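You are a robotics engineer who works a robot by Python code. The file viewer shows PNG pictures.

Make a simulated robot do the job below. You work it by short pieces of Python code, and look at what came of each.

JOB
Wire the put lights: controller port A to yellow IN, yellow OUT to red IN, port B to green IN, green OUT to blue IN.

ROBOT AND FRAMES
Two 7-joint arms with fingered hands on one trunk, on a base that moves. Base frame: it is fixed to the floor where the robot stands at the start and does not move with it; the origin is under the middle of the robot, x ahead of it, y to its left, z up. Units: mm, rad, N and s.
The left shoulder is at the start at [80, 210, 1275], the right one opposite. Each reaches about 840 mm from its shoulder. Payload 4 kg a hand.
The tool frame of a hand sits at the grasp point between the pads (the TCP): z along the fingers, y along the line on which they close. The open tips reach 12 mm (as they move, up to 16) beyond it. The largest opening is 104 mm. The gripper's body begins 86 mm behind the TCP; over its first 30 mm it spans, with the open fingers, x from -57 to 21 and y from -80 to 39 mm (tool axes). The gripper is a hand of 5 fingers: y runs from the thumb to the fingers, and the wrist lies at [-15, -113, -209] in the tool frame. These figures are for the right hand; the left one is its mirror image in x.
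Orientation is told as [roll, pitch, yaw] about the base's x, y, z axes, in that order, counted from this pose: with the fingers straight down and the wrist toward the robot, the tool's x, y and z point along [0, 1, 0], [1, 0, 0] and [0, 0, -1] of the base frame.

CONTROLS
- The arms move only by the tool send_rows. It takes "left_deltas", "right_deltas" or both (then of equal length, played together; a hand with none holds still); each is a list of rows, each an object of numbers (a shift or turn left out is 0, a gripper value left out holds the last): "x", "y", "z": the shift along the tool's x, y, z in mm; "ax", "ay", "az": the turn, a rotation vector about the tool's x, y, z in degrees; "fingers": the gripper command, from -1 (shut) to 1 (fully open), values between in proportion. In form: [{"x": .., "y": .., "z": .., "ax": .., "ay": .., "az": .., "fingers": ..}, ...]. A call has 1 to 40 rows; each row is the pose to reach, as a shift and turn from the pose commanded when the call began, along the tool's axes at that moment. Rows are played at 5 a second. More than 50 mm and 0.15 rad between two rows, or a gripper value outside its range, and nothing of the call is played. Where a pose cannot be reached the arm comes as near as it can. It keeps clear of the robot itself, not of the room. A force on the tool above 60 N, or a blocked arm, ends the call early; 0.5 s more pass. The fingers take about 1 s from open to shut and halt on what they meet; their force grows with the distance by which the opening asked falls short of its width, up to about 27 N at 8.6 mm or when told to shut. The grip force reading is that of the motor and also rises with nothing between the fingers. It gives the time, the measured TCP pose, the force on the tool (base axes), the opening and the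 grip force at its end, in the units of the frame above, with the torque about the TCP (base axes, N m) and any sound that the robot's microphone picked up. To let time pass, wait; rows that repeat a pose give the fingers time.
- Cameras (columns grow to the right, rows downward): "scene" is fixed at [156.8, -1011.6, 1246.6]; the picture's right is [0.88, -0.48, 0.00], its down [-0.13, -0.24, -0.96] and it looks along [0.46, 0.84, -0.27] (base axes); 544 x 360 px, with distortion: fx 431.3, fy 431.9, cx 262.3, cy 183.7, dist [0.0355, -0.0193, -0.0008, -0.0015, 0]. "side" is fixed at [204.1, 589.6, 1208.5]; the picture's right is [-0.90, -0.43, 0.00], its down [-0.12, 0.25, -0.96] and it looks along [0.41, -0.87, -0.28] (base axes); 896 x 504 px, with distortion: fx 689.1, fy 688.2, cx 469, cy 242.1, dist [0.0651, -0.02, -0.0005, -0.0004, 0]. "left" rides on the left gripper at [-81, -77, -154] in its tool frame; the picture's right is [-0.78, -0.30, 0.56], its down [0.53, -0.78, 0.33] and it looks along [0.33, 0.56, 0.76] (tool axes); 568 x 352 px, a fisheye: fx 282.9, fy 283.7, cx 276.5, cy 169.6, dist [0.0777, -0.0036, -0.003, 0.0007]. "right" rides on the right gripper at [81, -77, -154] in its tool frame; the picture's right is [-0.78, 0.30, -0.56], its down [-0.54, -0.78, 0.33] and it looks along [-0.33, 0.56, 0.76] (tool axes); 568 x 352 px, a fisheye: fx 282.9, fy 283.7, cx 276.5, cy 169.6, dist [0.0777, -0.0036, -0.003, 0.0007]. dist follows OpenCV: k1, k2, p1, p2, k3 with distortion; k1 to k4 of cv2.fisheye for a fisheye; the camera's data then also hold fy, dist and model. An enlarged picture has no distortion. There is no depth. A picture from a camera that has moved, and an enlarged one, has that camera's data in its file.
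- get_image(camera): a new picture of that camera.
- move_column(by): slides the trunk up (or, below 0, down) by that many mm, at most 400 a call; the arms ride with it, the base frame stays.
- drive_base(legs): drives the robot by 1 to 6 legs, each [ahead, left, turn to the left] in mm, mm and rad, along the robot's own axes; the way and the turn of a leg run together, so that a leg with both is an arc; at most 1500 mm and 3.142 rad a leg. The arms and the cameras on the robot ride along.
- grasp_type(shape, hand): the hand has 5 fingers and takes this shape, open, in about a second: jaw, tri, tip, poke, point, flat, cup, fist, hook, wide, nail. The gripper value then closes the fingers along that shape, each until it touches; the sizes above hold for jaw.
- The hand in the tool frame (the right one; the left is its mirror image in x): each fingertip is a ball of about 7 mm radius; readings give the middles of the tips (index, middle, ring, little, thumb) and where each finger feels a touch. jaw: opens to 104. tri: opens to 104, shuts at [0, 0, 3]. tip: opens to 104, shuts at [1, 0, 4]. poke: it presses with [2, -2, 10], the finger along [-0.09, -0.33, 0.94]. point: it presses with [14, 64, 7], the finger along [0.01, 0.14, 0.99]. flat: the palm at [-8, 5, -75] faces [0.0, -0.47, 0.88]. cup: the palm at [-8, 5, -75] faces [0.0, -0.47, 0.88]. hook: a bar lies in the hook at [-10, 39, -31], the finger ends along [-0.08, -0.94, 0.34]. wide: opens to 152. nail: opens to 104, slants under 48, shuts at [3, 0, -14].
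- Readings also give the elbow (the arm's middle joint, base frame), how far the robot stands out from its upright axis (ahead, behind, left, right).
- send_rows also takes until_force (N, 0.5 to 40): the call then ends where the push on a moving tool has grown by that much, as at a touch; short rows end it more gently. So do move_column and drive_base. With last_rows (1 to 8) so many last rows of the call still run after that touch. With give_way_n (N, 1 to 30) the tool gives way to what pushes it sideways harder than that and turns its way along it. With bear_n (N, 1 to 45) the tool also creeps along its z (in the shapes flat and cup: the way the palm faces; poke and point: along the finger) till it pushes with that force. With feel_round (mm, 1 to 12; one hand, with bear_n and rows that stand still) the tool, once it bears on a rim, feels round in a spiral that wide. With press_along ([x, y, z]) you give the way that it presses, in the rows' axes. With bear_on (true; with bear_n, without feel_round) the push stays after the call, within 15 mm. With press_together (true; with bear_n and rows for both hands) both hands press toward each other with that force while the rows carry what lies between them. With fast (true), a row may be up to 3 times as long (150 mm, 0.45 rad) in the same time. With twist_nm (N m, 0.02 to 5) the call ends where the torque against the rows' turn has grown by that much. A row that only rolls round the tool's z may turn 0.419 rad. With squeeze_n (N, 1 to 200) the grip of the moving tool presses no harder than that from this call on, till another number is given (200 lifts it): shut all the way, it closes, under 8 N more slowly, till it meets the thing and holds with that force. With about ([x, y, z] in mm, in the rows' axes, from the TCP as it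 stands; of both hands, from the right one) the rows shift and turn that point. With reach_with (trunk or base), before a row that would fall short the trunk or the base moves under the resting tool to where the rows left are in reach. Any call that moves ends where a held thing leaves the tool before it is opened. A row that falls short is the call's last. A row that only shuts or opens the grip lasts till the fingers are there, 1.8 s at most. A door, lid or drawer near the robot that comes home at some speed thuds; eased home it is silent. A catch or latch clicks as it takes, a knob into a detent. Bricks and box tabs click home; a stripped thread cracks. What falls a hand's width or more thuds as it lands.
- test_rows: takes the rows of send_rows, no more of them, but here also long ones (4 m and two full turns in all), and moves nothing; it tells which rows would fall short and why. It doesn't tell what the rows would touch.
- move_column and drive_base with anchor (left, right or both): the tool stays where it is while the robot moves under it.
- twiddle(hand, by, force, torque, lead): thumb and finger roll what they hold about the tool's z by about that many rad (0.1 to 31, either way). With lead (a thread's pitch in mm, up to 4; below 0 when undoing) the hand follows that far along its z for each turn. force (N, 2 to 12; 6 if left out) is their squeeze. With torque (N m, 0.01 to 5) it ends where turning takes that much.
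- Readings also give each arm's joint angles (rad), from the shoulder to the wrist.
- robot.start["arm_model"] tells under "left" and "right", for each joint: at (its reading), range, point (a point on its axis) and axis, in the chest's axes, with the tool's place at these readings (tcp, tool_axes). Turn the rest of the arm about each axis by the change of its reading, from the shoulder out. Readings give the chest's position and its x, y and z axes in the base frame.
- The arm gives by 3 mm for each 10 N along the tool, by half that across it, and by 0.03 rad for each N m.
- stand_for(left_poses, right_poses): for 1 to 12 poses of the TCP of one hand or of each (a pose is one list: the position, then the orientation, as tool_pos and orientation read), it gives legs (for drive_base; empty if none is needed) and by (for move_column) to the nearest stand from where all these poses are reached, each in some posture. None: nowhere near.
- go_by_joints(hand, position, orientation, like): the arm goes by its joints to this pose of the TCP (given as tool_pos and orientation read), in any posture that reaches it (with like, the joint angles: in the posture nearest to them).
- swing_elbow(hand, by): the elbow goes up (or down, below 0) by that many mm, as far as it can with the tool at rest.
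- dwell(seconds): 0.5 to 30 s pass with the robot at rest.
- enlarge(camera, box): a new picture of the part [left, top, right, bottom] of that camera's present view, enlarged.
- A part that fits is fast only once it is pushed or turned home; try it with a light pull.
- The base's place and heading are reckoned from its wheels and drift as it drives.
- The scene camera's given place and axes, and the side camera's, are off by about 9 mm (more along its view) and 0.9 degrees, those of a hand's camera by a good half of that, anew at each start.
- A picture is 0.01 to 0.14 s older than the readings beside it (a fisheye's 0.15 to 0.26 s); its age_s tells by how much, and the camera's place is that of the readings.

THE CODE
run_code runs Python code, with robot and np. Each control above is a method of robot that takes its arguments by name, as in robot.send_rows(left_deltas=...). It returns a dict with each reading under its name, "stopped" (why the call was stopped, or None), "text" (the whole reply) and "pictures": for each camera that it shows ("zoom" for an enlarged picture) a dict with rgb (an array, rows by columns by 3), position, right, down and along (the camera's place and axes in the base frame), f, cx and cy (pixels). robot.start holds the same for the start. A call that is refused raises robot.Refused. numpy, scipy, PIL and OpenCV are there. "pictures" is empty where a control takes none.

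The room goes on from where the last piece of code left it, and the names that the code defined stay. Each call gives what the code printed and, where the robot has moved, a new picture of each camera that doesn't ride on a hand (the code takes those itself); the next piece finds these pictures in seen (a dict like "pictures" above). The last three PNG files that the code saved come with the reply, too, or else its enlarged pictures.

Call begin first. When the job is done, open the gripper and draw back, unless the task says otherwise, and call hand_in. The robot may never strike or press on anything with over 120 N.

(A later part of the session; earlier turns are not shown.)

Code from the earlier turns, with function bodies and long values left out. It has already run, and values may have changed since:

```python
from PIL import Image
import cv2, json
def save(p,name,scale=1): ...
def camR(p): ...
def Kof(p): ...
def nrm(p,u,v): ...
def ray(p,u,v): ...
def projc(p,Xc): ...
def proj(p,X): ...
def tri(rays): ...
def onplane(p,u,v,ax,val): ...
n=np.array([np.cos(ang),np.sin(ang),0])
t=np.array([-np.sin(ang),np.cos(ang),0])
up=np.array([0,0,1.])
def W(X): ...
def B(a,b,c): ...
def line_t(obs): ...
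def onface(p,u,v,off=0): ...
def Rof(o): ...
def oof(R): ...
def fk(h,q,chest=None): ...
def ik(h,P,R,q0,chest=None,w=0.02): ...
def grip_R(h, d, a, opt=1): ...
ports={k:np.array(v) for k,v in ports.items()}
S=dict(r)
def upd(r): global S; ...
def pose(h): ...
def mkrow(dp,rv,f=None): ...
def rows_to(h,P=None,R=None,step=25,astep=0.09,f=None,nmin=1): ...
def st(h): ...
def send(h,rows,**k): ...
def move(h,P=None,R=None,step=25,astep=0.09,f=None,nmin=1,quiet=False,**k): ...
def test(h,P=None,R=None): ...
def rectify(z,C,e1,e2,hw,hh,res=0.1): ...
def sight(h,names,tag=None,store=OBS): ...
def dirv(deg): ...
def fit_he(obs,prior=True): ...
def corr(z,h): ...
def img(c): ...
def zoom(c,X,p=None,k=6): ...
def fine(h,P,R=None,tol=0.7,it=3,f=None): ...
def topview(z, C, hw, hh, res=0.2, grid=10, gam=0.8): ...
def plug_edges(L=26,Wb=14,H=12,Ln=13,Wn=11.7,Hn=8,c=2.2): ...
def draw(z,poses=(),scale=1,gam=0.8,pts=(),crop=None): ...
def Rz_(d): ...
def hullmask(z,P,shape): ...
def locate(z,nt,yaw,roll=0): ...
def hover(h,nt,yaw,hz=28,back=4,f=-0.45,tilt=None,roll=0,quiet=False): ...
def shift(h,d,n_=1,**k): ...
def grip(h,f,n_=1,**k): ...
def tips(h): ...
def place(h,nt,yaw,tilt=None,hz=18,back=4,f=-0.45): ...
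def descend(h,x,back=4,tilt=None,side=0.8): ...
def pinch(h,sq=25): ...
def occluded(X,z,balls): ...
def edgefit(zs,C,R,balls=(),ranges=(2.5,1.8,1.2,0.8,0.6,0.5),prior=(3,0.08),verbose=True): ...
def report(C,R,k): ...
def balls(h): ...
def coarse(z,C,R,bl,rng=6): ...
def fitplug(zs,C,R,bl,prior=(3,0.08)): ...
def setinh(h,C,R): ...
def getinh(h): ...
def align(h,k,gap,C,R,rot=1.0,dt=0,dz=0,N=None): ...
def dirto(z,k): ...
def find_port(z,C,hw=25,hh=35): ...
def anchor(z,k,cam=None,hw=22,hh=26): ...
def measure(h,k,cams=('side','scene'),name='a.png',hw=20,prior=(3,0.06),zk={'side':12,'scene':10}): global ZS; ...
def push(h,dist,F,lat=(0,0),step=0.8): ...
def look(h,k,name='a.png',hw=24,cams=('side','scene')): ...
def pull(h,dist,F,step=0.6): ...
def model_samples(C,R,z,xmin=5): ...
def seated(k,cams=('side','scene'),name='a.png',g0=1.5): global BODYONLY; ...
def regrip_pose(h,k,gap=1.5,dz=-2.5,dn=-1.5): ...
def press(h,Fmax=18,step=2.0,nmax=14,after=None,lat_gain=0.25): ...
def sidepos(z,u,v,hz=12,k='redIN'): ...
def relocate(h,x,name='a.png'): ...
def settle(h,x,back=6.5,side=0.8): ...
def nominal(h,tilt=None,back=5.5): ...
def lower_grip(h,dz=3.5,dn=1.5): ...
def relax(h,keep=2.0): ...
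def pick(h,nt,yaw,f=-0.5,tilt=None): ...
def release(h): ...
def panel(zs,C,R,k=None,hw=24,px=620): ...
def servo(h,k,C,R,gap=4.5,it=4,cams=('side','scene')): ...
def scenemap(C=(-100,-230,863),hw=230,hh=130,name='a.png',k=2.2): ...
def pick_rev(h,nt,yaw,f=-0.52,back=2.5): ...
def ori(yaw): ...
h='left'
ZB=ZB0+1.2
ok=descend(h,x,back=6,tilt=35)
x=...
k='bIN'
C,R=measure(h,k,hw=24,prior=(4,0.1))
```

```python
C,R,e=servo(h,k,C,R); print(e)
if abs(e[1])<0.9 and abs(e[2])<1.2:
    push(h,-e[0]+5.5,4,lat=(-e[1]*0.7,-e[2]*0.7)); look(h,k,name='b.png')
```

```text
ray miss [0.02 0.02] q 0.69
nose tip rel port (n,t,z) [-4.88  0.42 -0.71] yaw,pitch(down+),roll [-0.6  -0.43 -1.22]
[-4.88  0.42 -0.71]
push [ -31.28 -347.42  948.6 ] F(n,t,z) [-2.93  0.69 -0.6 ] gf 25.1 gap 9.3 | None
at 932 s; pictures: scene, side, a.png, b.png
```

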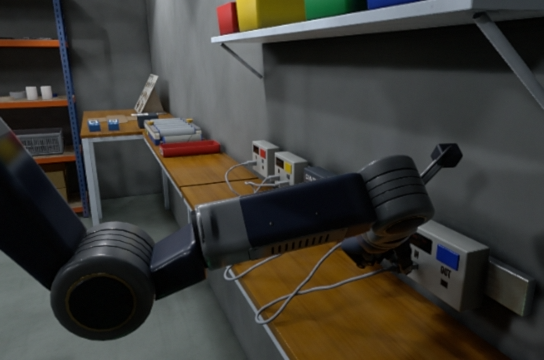

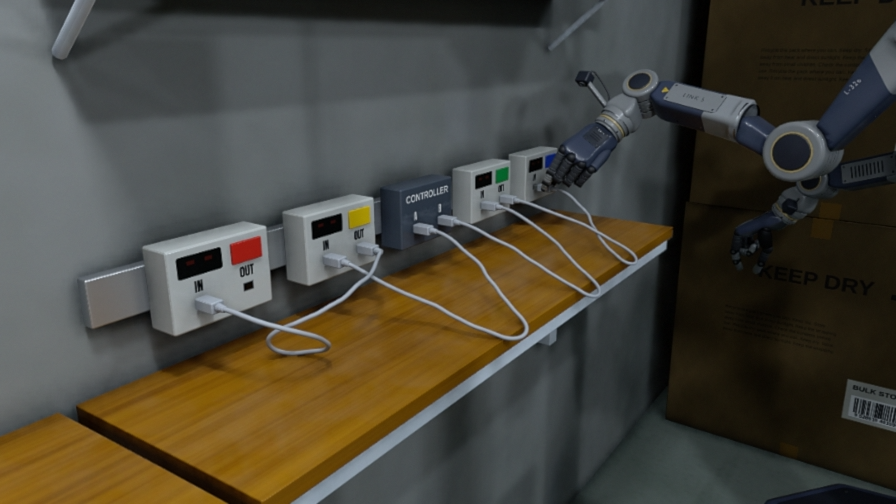

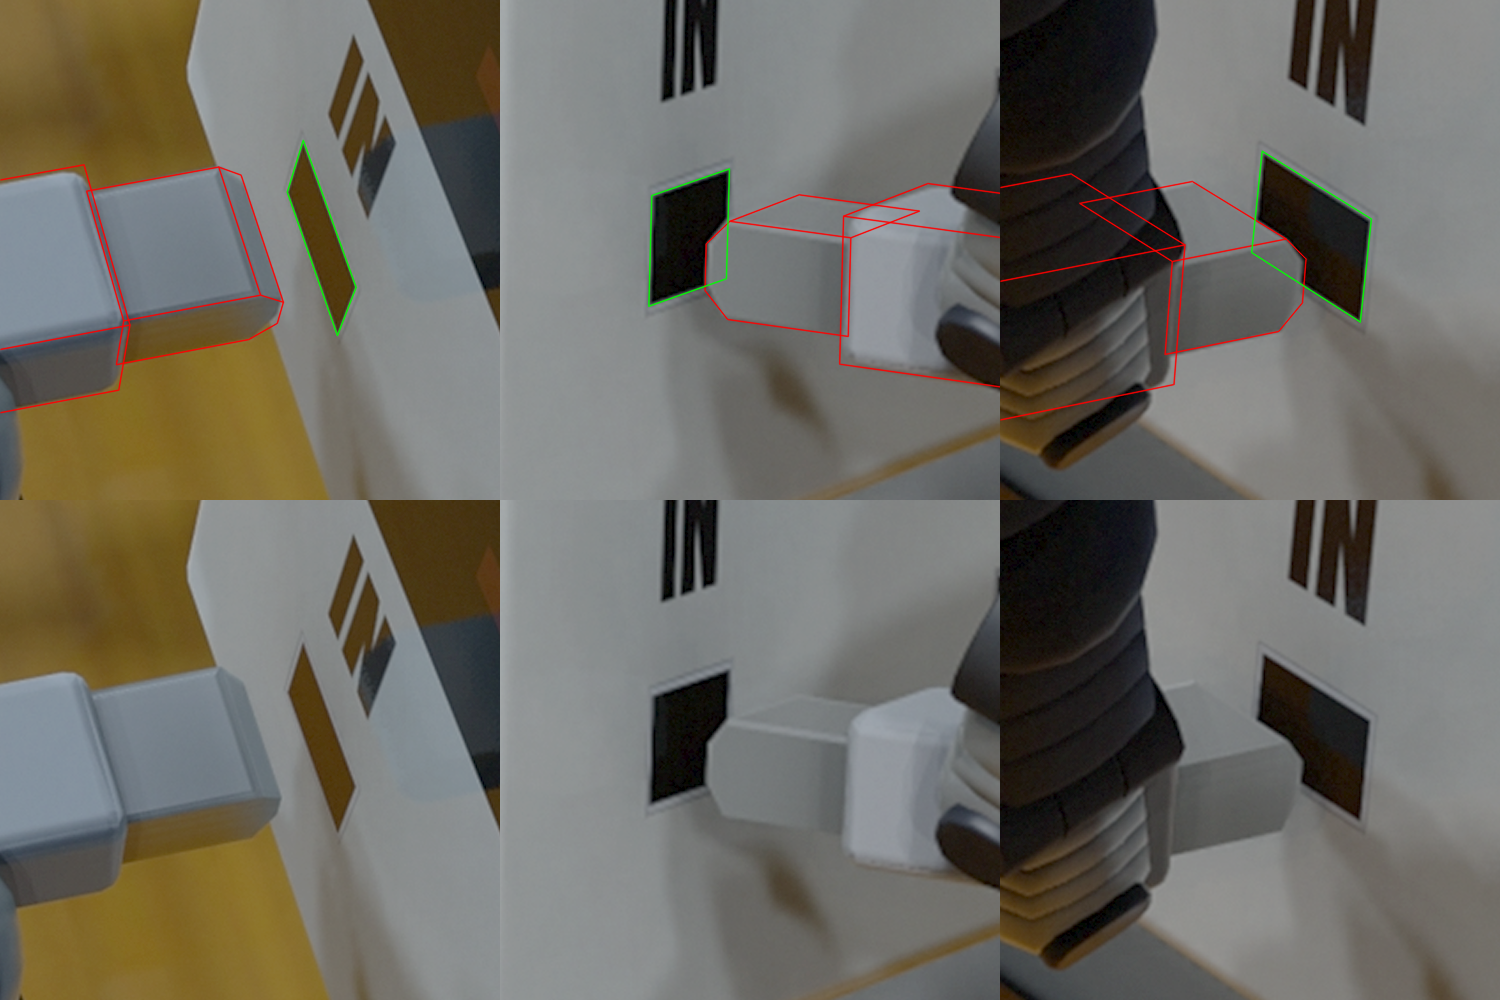

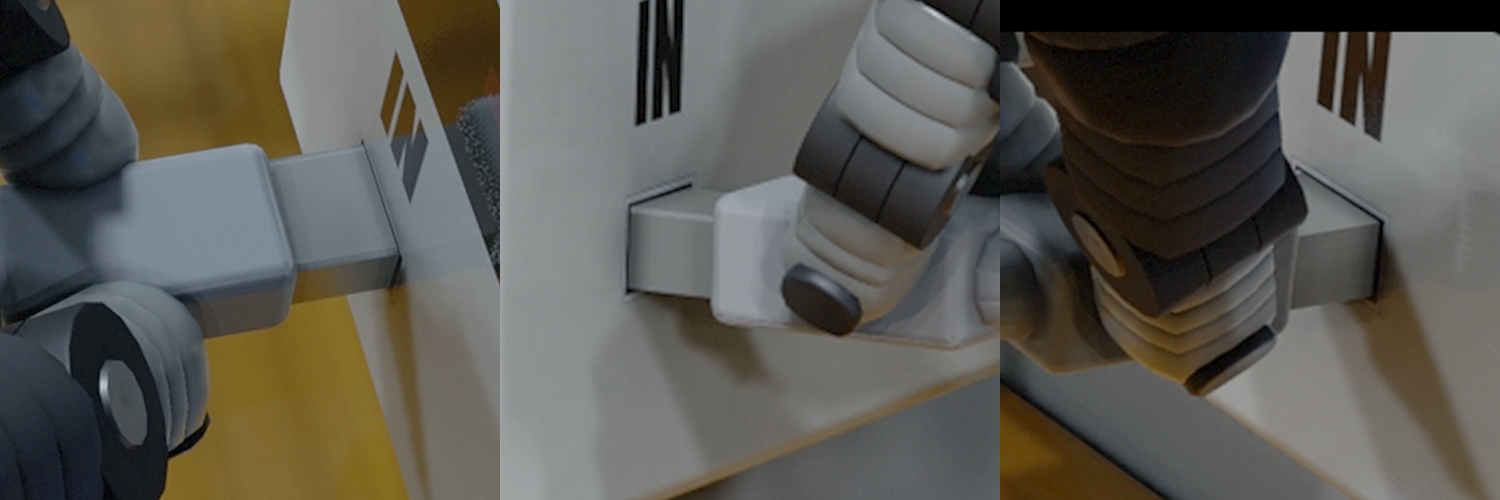

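```python
sn=press(h,11,2.1,9); look(h,k); st(h); print(sn); tips(h)
```

```text
0 [ -29.32 -347.74  948.4 ] [-3.08 -0.33 -0.01] gap 9.3 [] 
1 [ -28.34 -347.5   949.8 ] [-4.27 -0.88  0.26] gap 9.3 [] 
2 [ -28.14 -346.77  950.  ] [-6.71 -0.63 -0.05] gap 9.3 [] 
3 [ -25.87 -347.85  949.1 ] [-9.22  0.09  0.49] gap 9.3 [] 
4 [ -25.15 -347.25  950.6 ] [-11.67   0.09   0.74] gap 9.3 [] 
left W [ -25.15 -347.25  950.6 ] P [ 615.4 -591.6  950.6] F [-12.3, 1.3, 0.3] gap 9.3 gf 24.7 q [-0.3   0.78 -0.07  0.94 -0.77 -1.43  2.09] stop None
False
tips [-0.8, 11.1, 4.2] [0.8, -12.1, 2.9] touch [[-0.1, 8.1, 3.5], None, None, None, [-0.4, -6.7, 2.7]] gap 9.3 gf 24.7 F [-12.3, 1.3, 0.3]
at 938 s; pictures: scene, side, a.png
```

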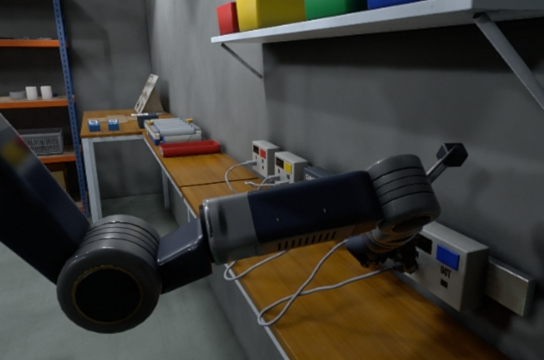

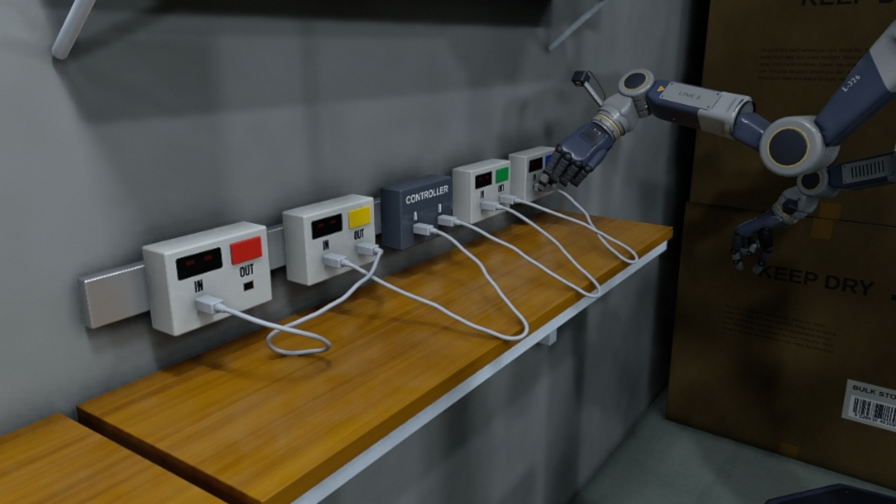

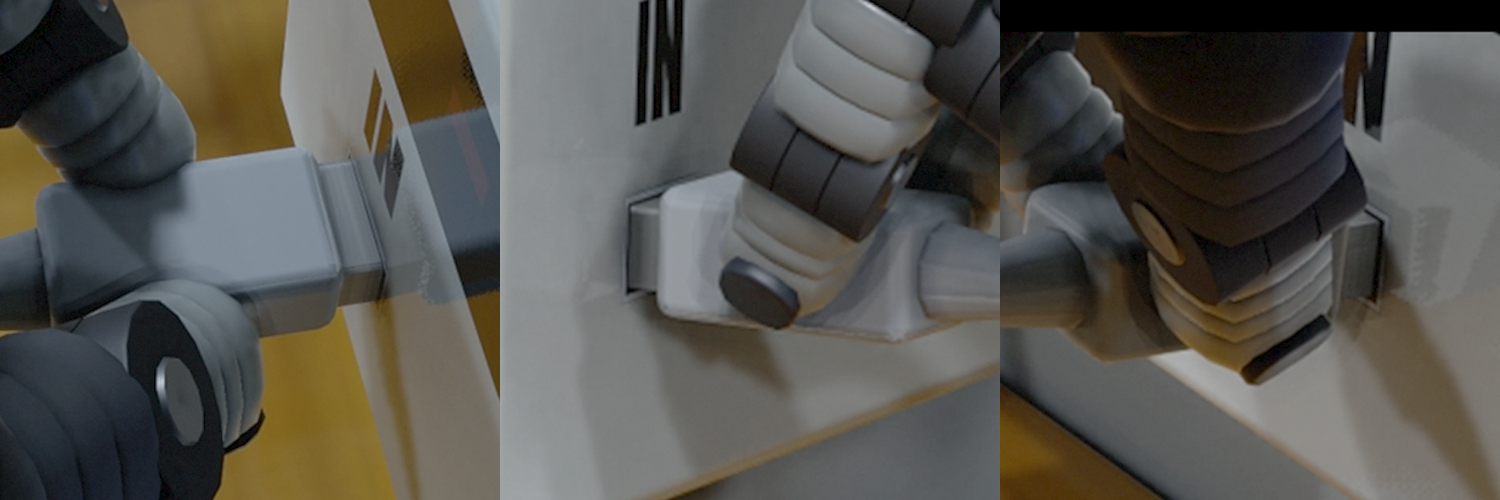

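```python
lower_grip(h,dz=2.5,dn=0); sn=press(h,15.5,2.2,10); look(h,k); st(h); print(sn)
```

```text
relaxed F [-2.48 -0.69 -0.35]
None None
tips [-1.3, 11.4, 5.4] [0.3, -13.5, 2.7] touch [[-0.3, 6.1, 3.8], None, None, None, [-0.2, -9.2, 2.9]] gap 7.5 gf 7.0 F [0.0, 1.2, 0.0]
tips [-1.0, 11.0, 4.1] [-0.2, -12.9, 2.8] touch [[-1.1, 7.1, 4.0], None, None, None, [-0.4, -8.0, 2.6]] gap 5.9 gf 25.2 F [1.2, 0.3, -0.5]
0 [ -25.7  -347.63  947.6 ] [-1.95  0.24  0.  ] gap 5.9 [] 
1 [ -24.62 -347.37  946.7 ] [-6.77  0.61  0.2 ] gap 5.9 [] 
2 [ -24.98 -347.02  947.  ] [-9.76  0.45  0.12] gap 5.9 [] 
3 [ -20.87 -348.86  946.6 ] [-9.4   1.38 -0.31] gap 5.9 ['heard: snap'] 
4 [ -20.85 -347.64  947.1 ] [-11.02   0.49   0.19] gap 5.9 [] 
5 [ -20.35 -347.57  947.1 ] [-15.16  -0.8    0.48] gap 5.9 [] 
6 [ -18.78 -347.95  947.8 ] [-16.73  -0.38   0.72] gap 5.6 [] 
left W [ -18.78 -347.95  947.8 ] P [ 621.6 -593.2  947.8] F [-15.7, 1.8, 0.7] gap 5.6 gf 24.9 q [-0.3   0.81 -0.07  0.88 -0.77 -1.41  2.11] stop None
True
at 956 s; pictures: scene, side, a.png
```

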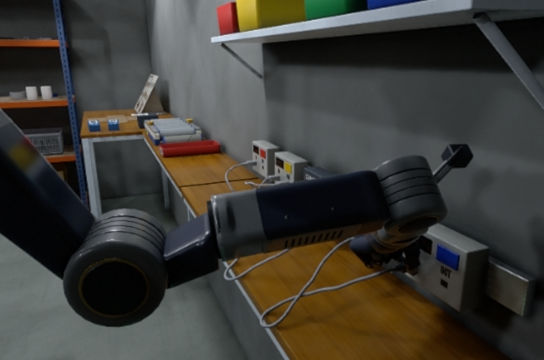

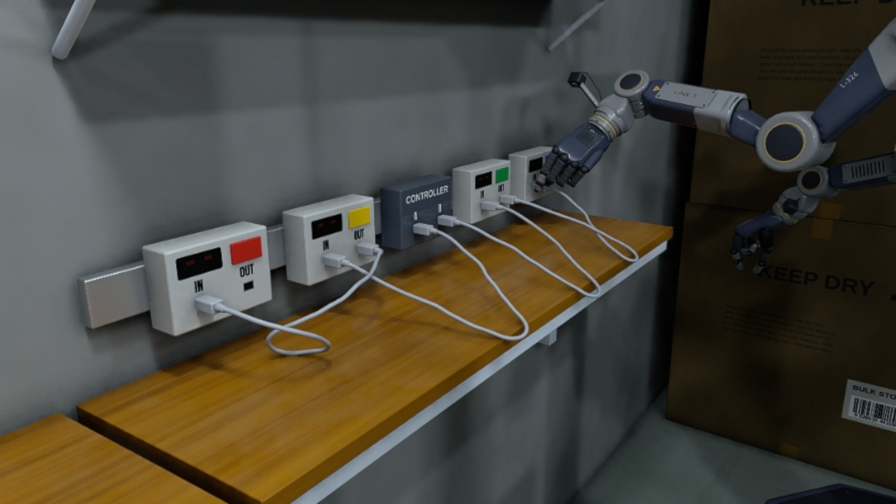

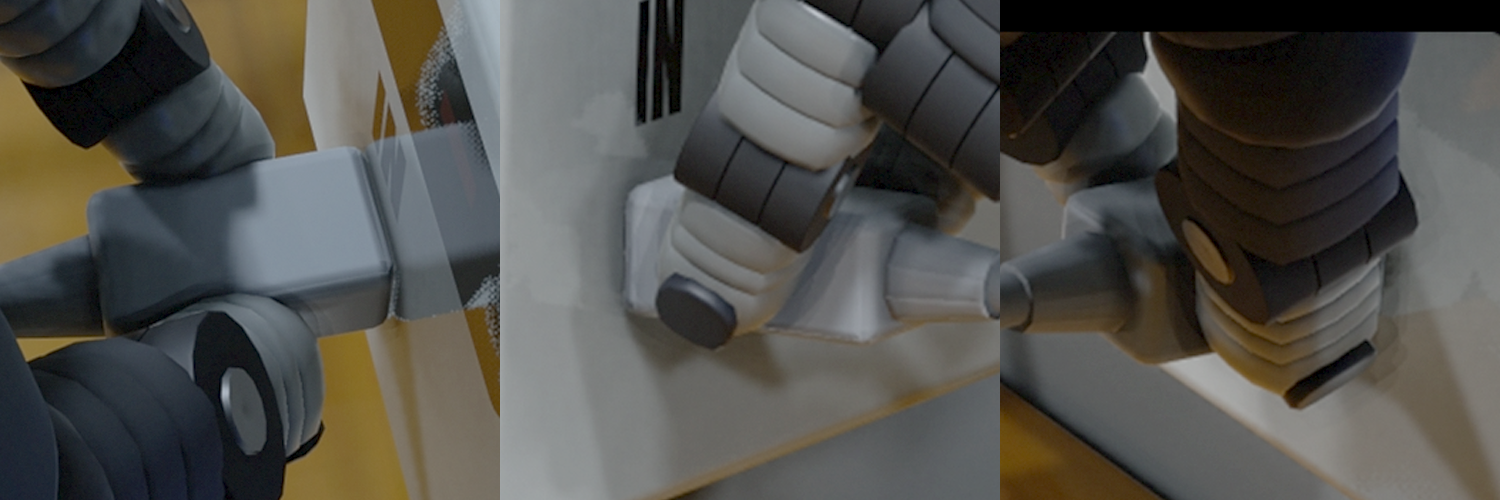

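```python
relax(h); release(h)
move(h,B(-200,-380,1030),grip_R(h,dirv(-30),30),step=18,astep=0.07)
bx,by,_=S['robot x, y, heading']
move(h,np.array([bx+330,by+230,980.]),ori(0.1),step=20,astep=0.08)
move(h,np.array([bx+320,by+240,760.]),ori(0.1),step=22,astep=0.08); st(h)
upd(robot.dwell(seconds=2))
rowsI=[]
for k_ in['redIN','yIN','yOUT','A','B','gIN','gOUT','bIN']:
    C,R=seated(k_,g0=1,name='tmp.png'); rowsI.append(np.asarray(Image.open('tmp.png').convert('RGB'))[560:940])
Image.fromarray(np.vstack([np.hstack(rowsI[0:2]),np.hstack(rowsI[2:4])])).resize((1700,646)).save('a.png')
Image.fromarray(np.vstack([np.hstack(rowsI[4:6]),np.hstack(rowsI[6:8])])).resize((1700,646)).save('b.png')
save(zoom('side',B(-60,100,920),k=1.55),'c.png',1.7)
```

```text
relaxed F [-1.21 -1.08 -0.93]
tips [0.3, 20.8, 4.4] [0.3, -21.1, 3.0] touch None gap 27.2 gf 0.0 F [0.2, 0.0, 0.2]
  move left err 2.5 0.005 stop None
  move left err 3.3 0.008 stop None
  move left err 3.8 0.003 stop None
left W [-391.92 -319.03  756.9 ] P [ 256.3 -511.8  756.9] F [-0.3, -0.2, 0.5] gap 27.2 gf 0.0 q [ 0.05 -0.53  0.1   1.83  0.09 -0.66 -0.07] stop None
redIN gap -0.22 q 0.58
nose tip rel port (n,t,z) [13.2   0.74  0.5 ] yaw,pitch(down+),roll [ 2.74 -0.89  1.64]
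yIN gap 0.43 q 0.60
nose tip rel port (n,t,z) [12.55  0.57  0.77] yaw,pitch(down+),roll [ 2.3  -1.52 -0.12]
yOUT gap 0.56 q 0.53
nose tip rel port (n,t,z) [12.41  0.99  0.88] yaw,pitch(down+),roll [ 3.06 -1.63  0.1 ]
A gap 0.77 q 0.60
nose tip rel port (n,t,z) [12.19  1.56  1.11] yaw,pitch(down+),roll [ 3.87 -1.74  1.81]
B gap 0.76 q 0.62
nose tip rel port (n,t,z) [12.21  1.48  1.11] yaw,pitch(down+),roll [ 3.59 -1.67  1.09]
gIN gap 0.41 q 0.47
nose tip rel port (n,t,z) [12.57  1.46  0.58] yaw,pitch(down+),roll [ 3.09 -1.57  0.31]
gOUT gap -0.02 q 0.48
nose tip rel port (n,t,z) [13.01 -0.36  0.46] yaw,pitch(down+),roll [ 0.46 -1.7  -1.05]
bIN gap 0.46 q 0.63
nose tip rel port (n,t,z) [12.54 -0.22  0.59] yaw,pitch(down+),roll [ 0.86 -0.7   1.74]
at 976 s; pictures: scene, side, a.png, b.png, c.png
```

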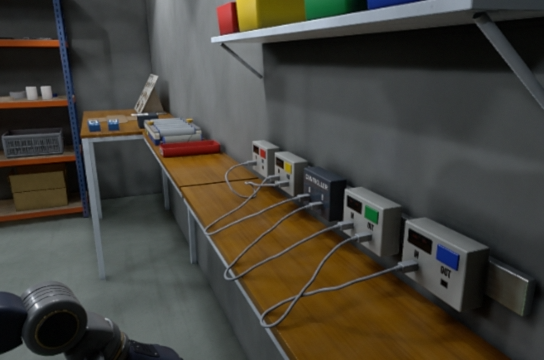

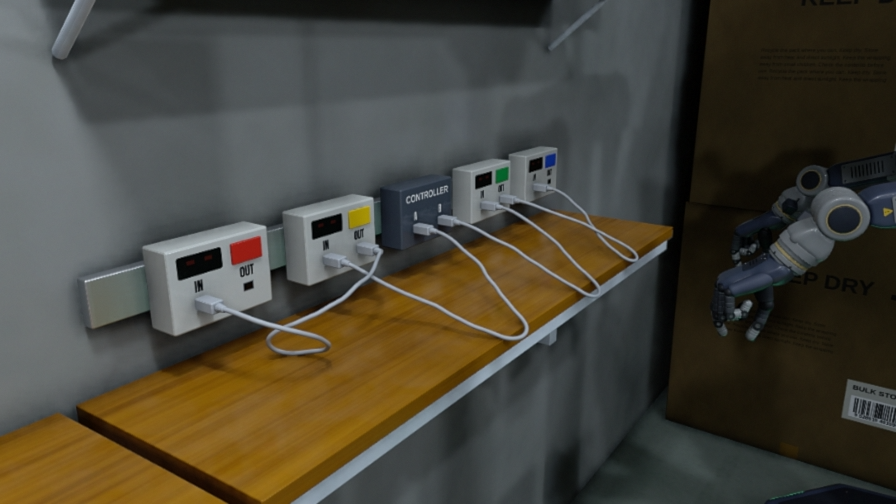

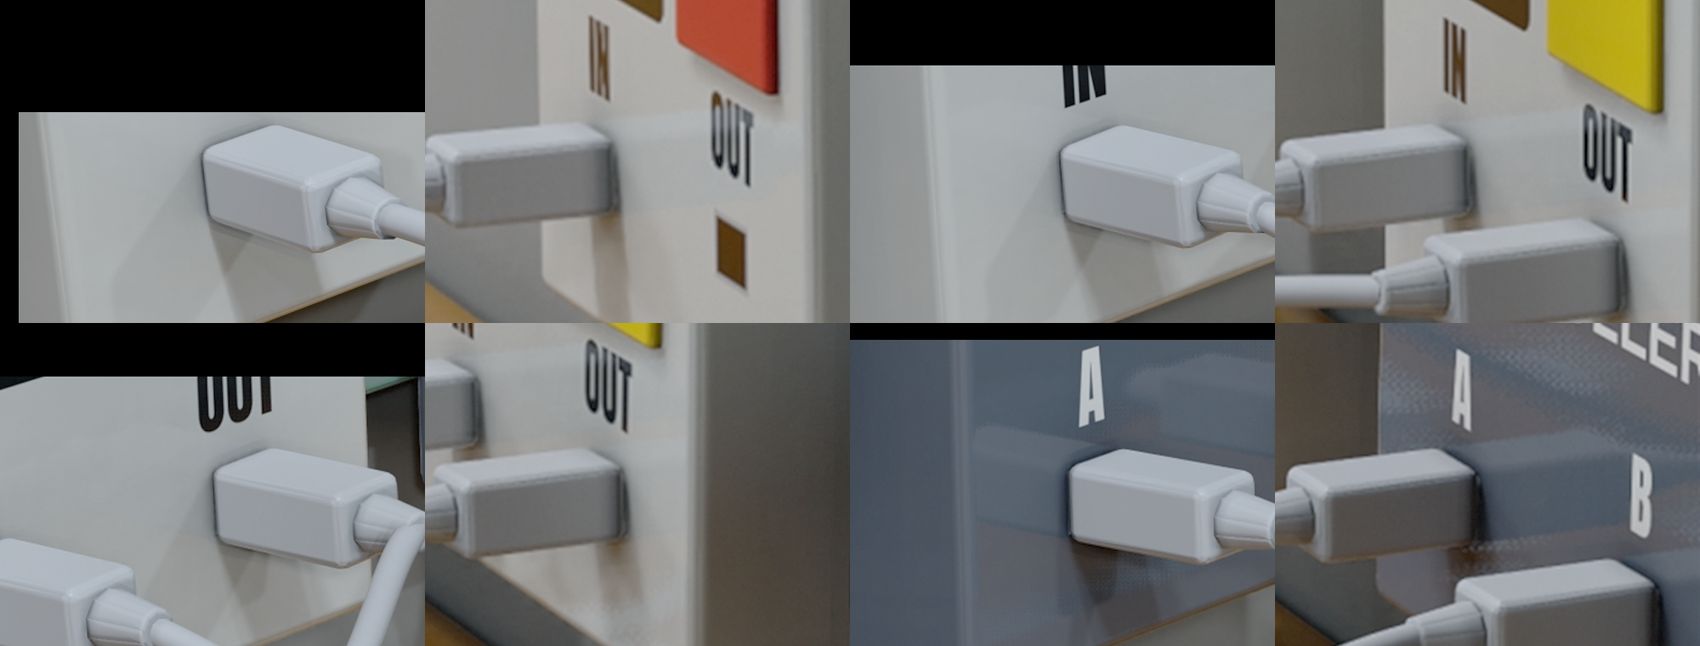

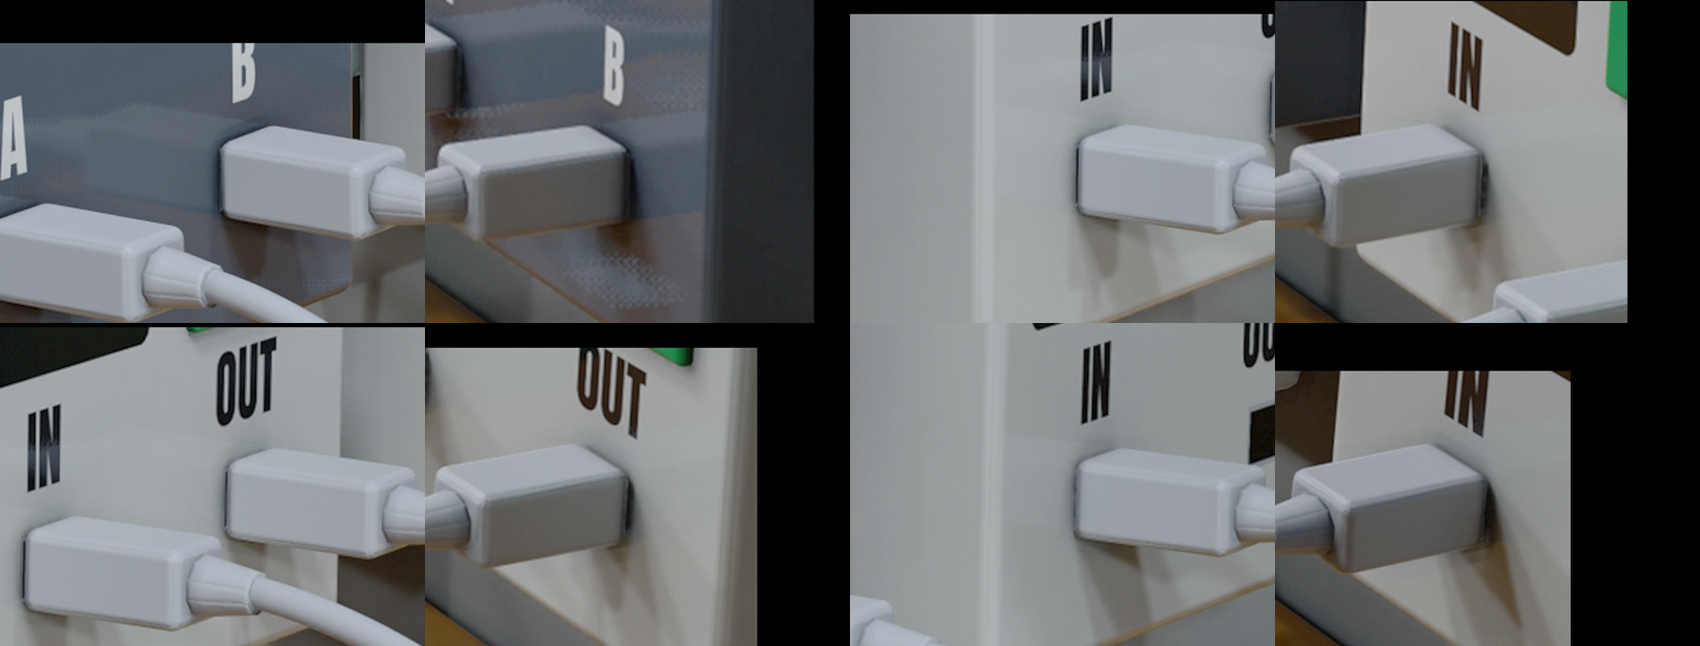

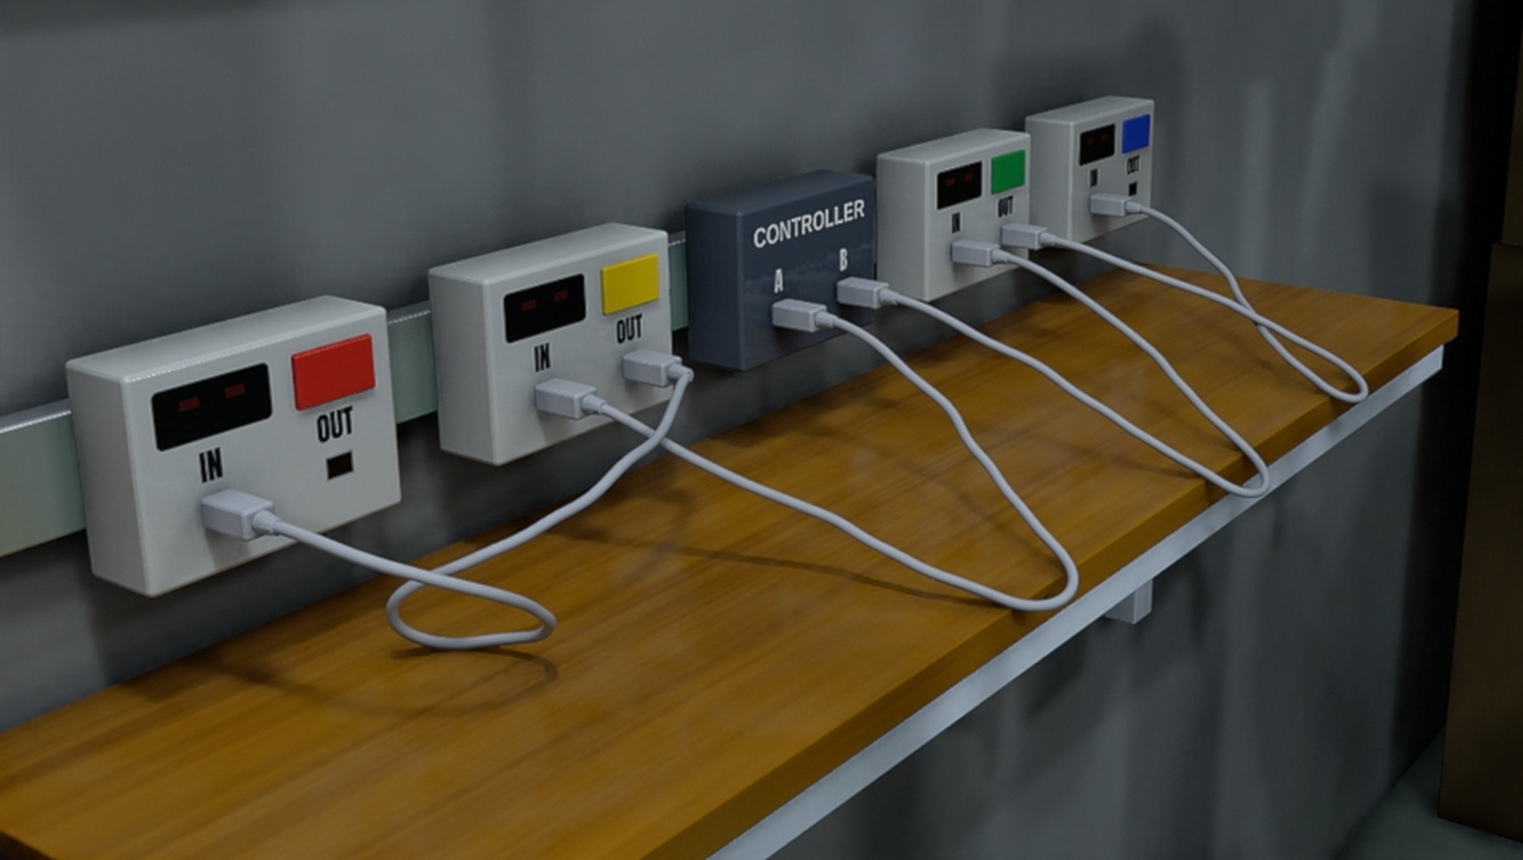

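```python
ims=[]
for cm in('side','scene'):
    row=[]
    for k_ in('gIN','gOUT','bIN'):
        z=anchor(zoom(cm,ports[k_]-n*5,k=14),k_,cm)
        sg=1 if cm=='side' else -1
        # rectify on the plug's visible side plane
        im=rectify(z,ports[k_]+t*7*sg-n*12,-n*sg,-up,20,10,0.07)
        im=(255*(im/255.)**0.7).astype(np.uint8).copy()
        for g in(0,27): 
            u=int((20+sg*(g-12))/0.07); cv2.line(im,(u,0),(u,25),(255,0,0),1); cv2.line(im,(u,im.shape[0]-25),(u,im.shape[0]),(255,0,0),1)
        row.append(im)
    ims.append(np.hstack(row))
Image.fromarray(np.vstack(ims)).save('a.png')
```

```text
at 976 s; pictures: a.png
```

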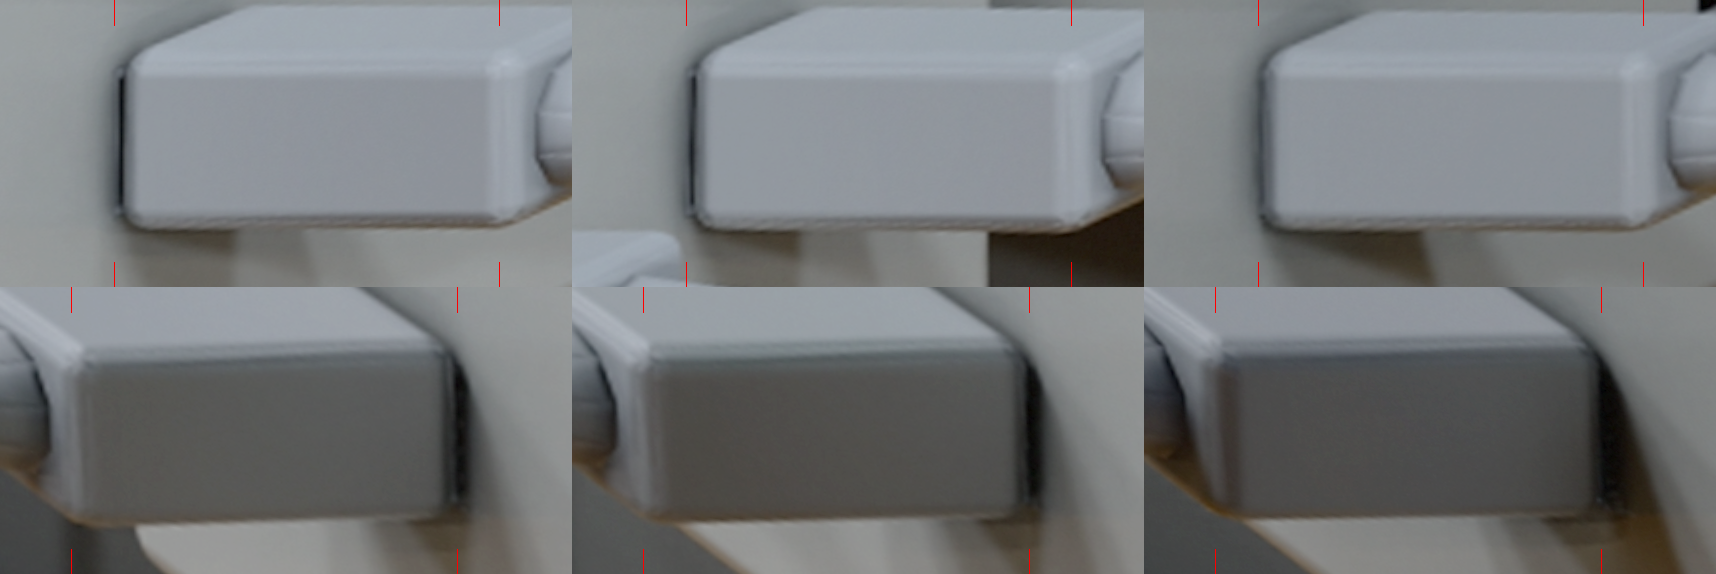

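```python
upd(robot.send_rows(left_deltas=[{'fingers':1.0}]*3,right_deltas=[{'fingers':1.0}]*3))
upd(robot.dwell(seconds=3)); st('left'); st('right')
print([l for l in S['text'].split('\n') if 'heard' in l])
```

```text
left W [-392.01 -319.14  757.2 ] P [ 256.2 -511.9  757.2] F [0.4, 0.6, -0.4] gap 102.2 gf 0.0 q [ 0.05 -0.53  0.1   1.83  0.09 -0.66 -0.07] stop None
right W [-298.67 -838.16  705.2 ] P [  275.2 -1038.9   705.2] F [-0.4, -1.4, 0.1] gap 97.6 gf 0.1 q [ 0.4  -0.36  0.03  1.57  0.28 -0.59 -0.41] stop None
[]
at 985 s; pictures: scene, side
```

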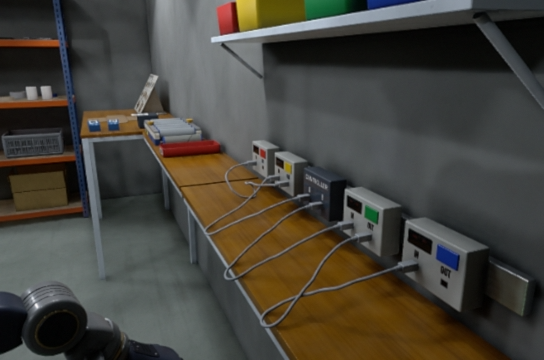

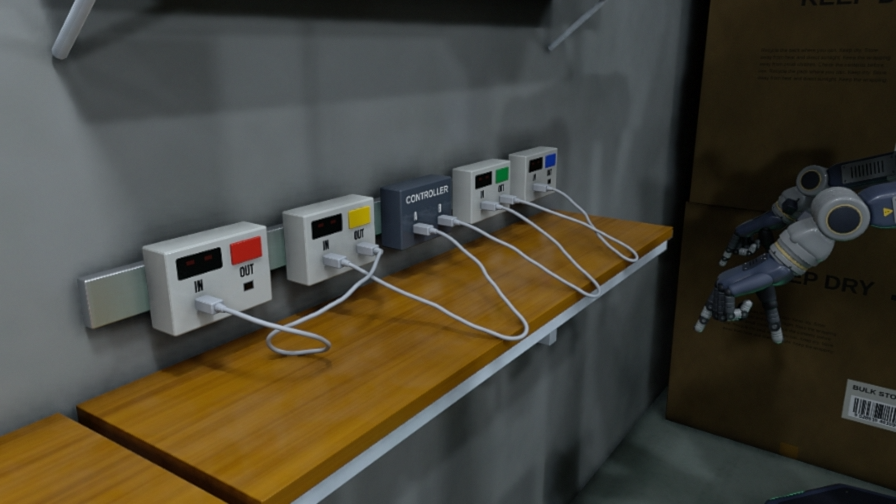

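Request:
hand_in()

```text
Handed in.
```

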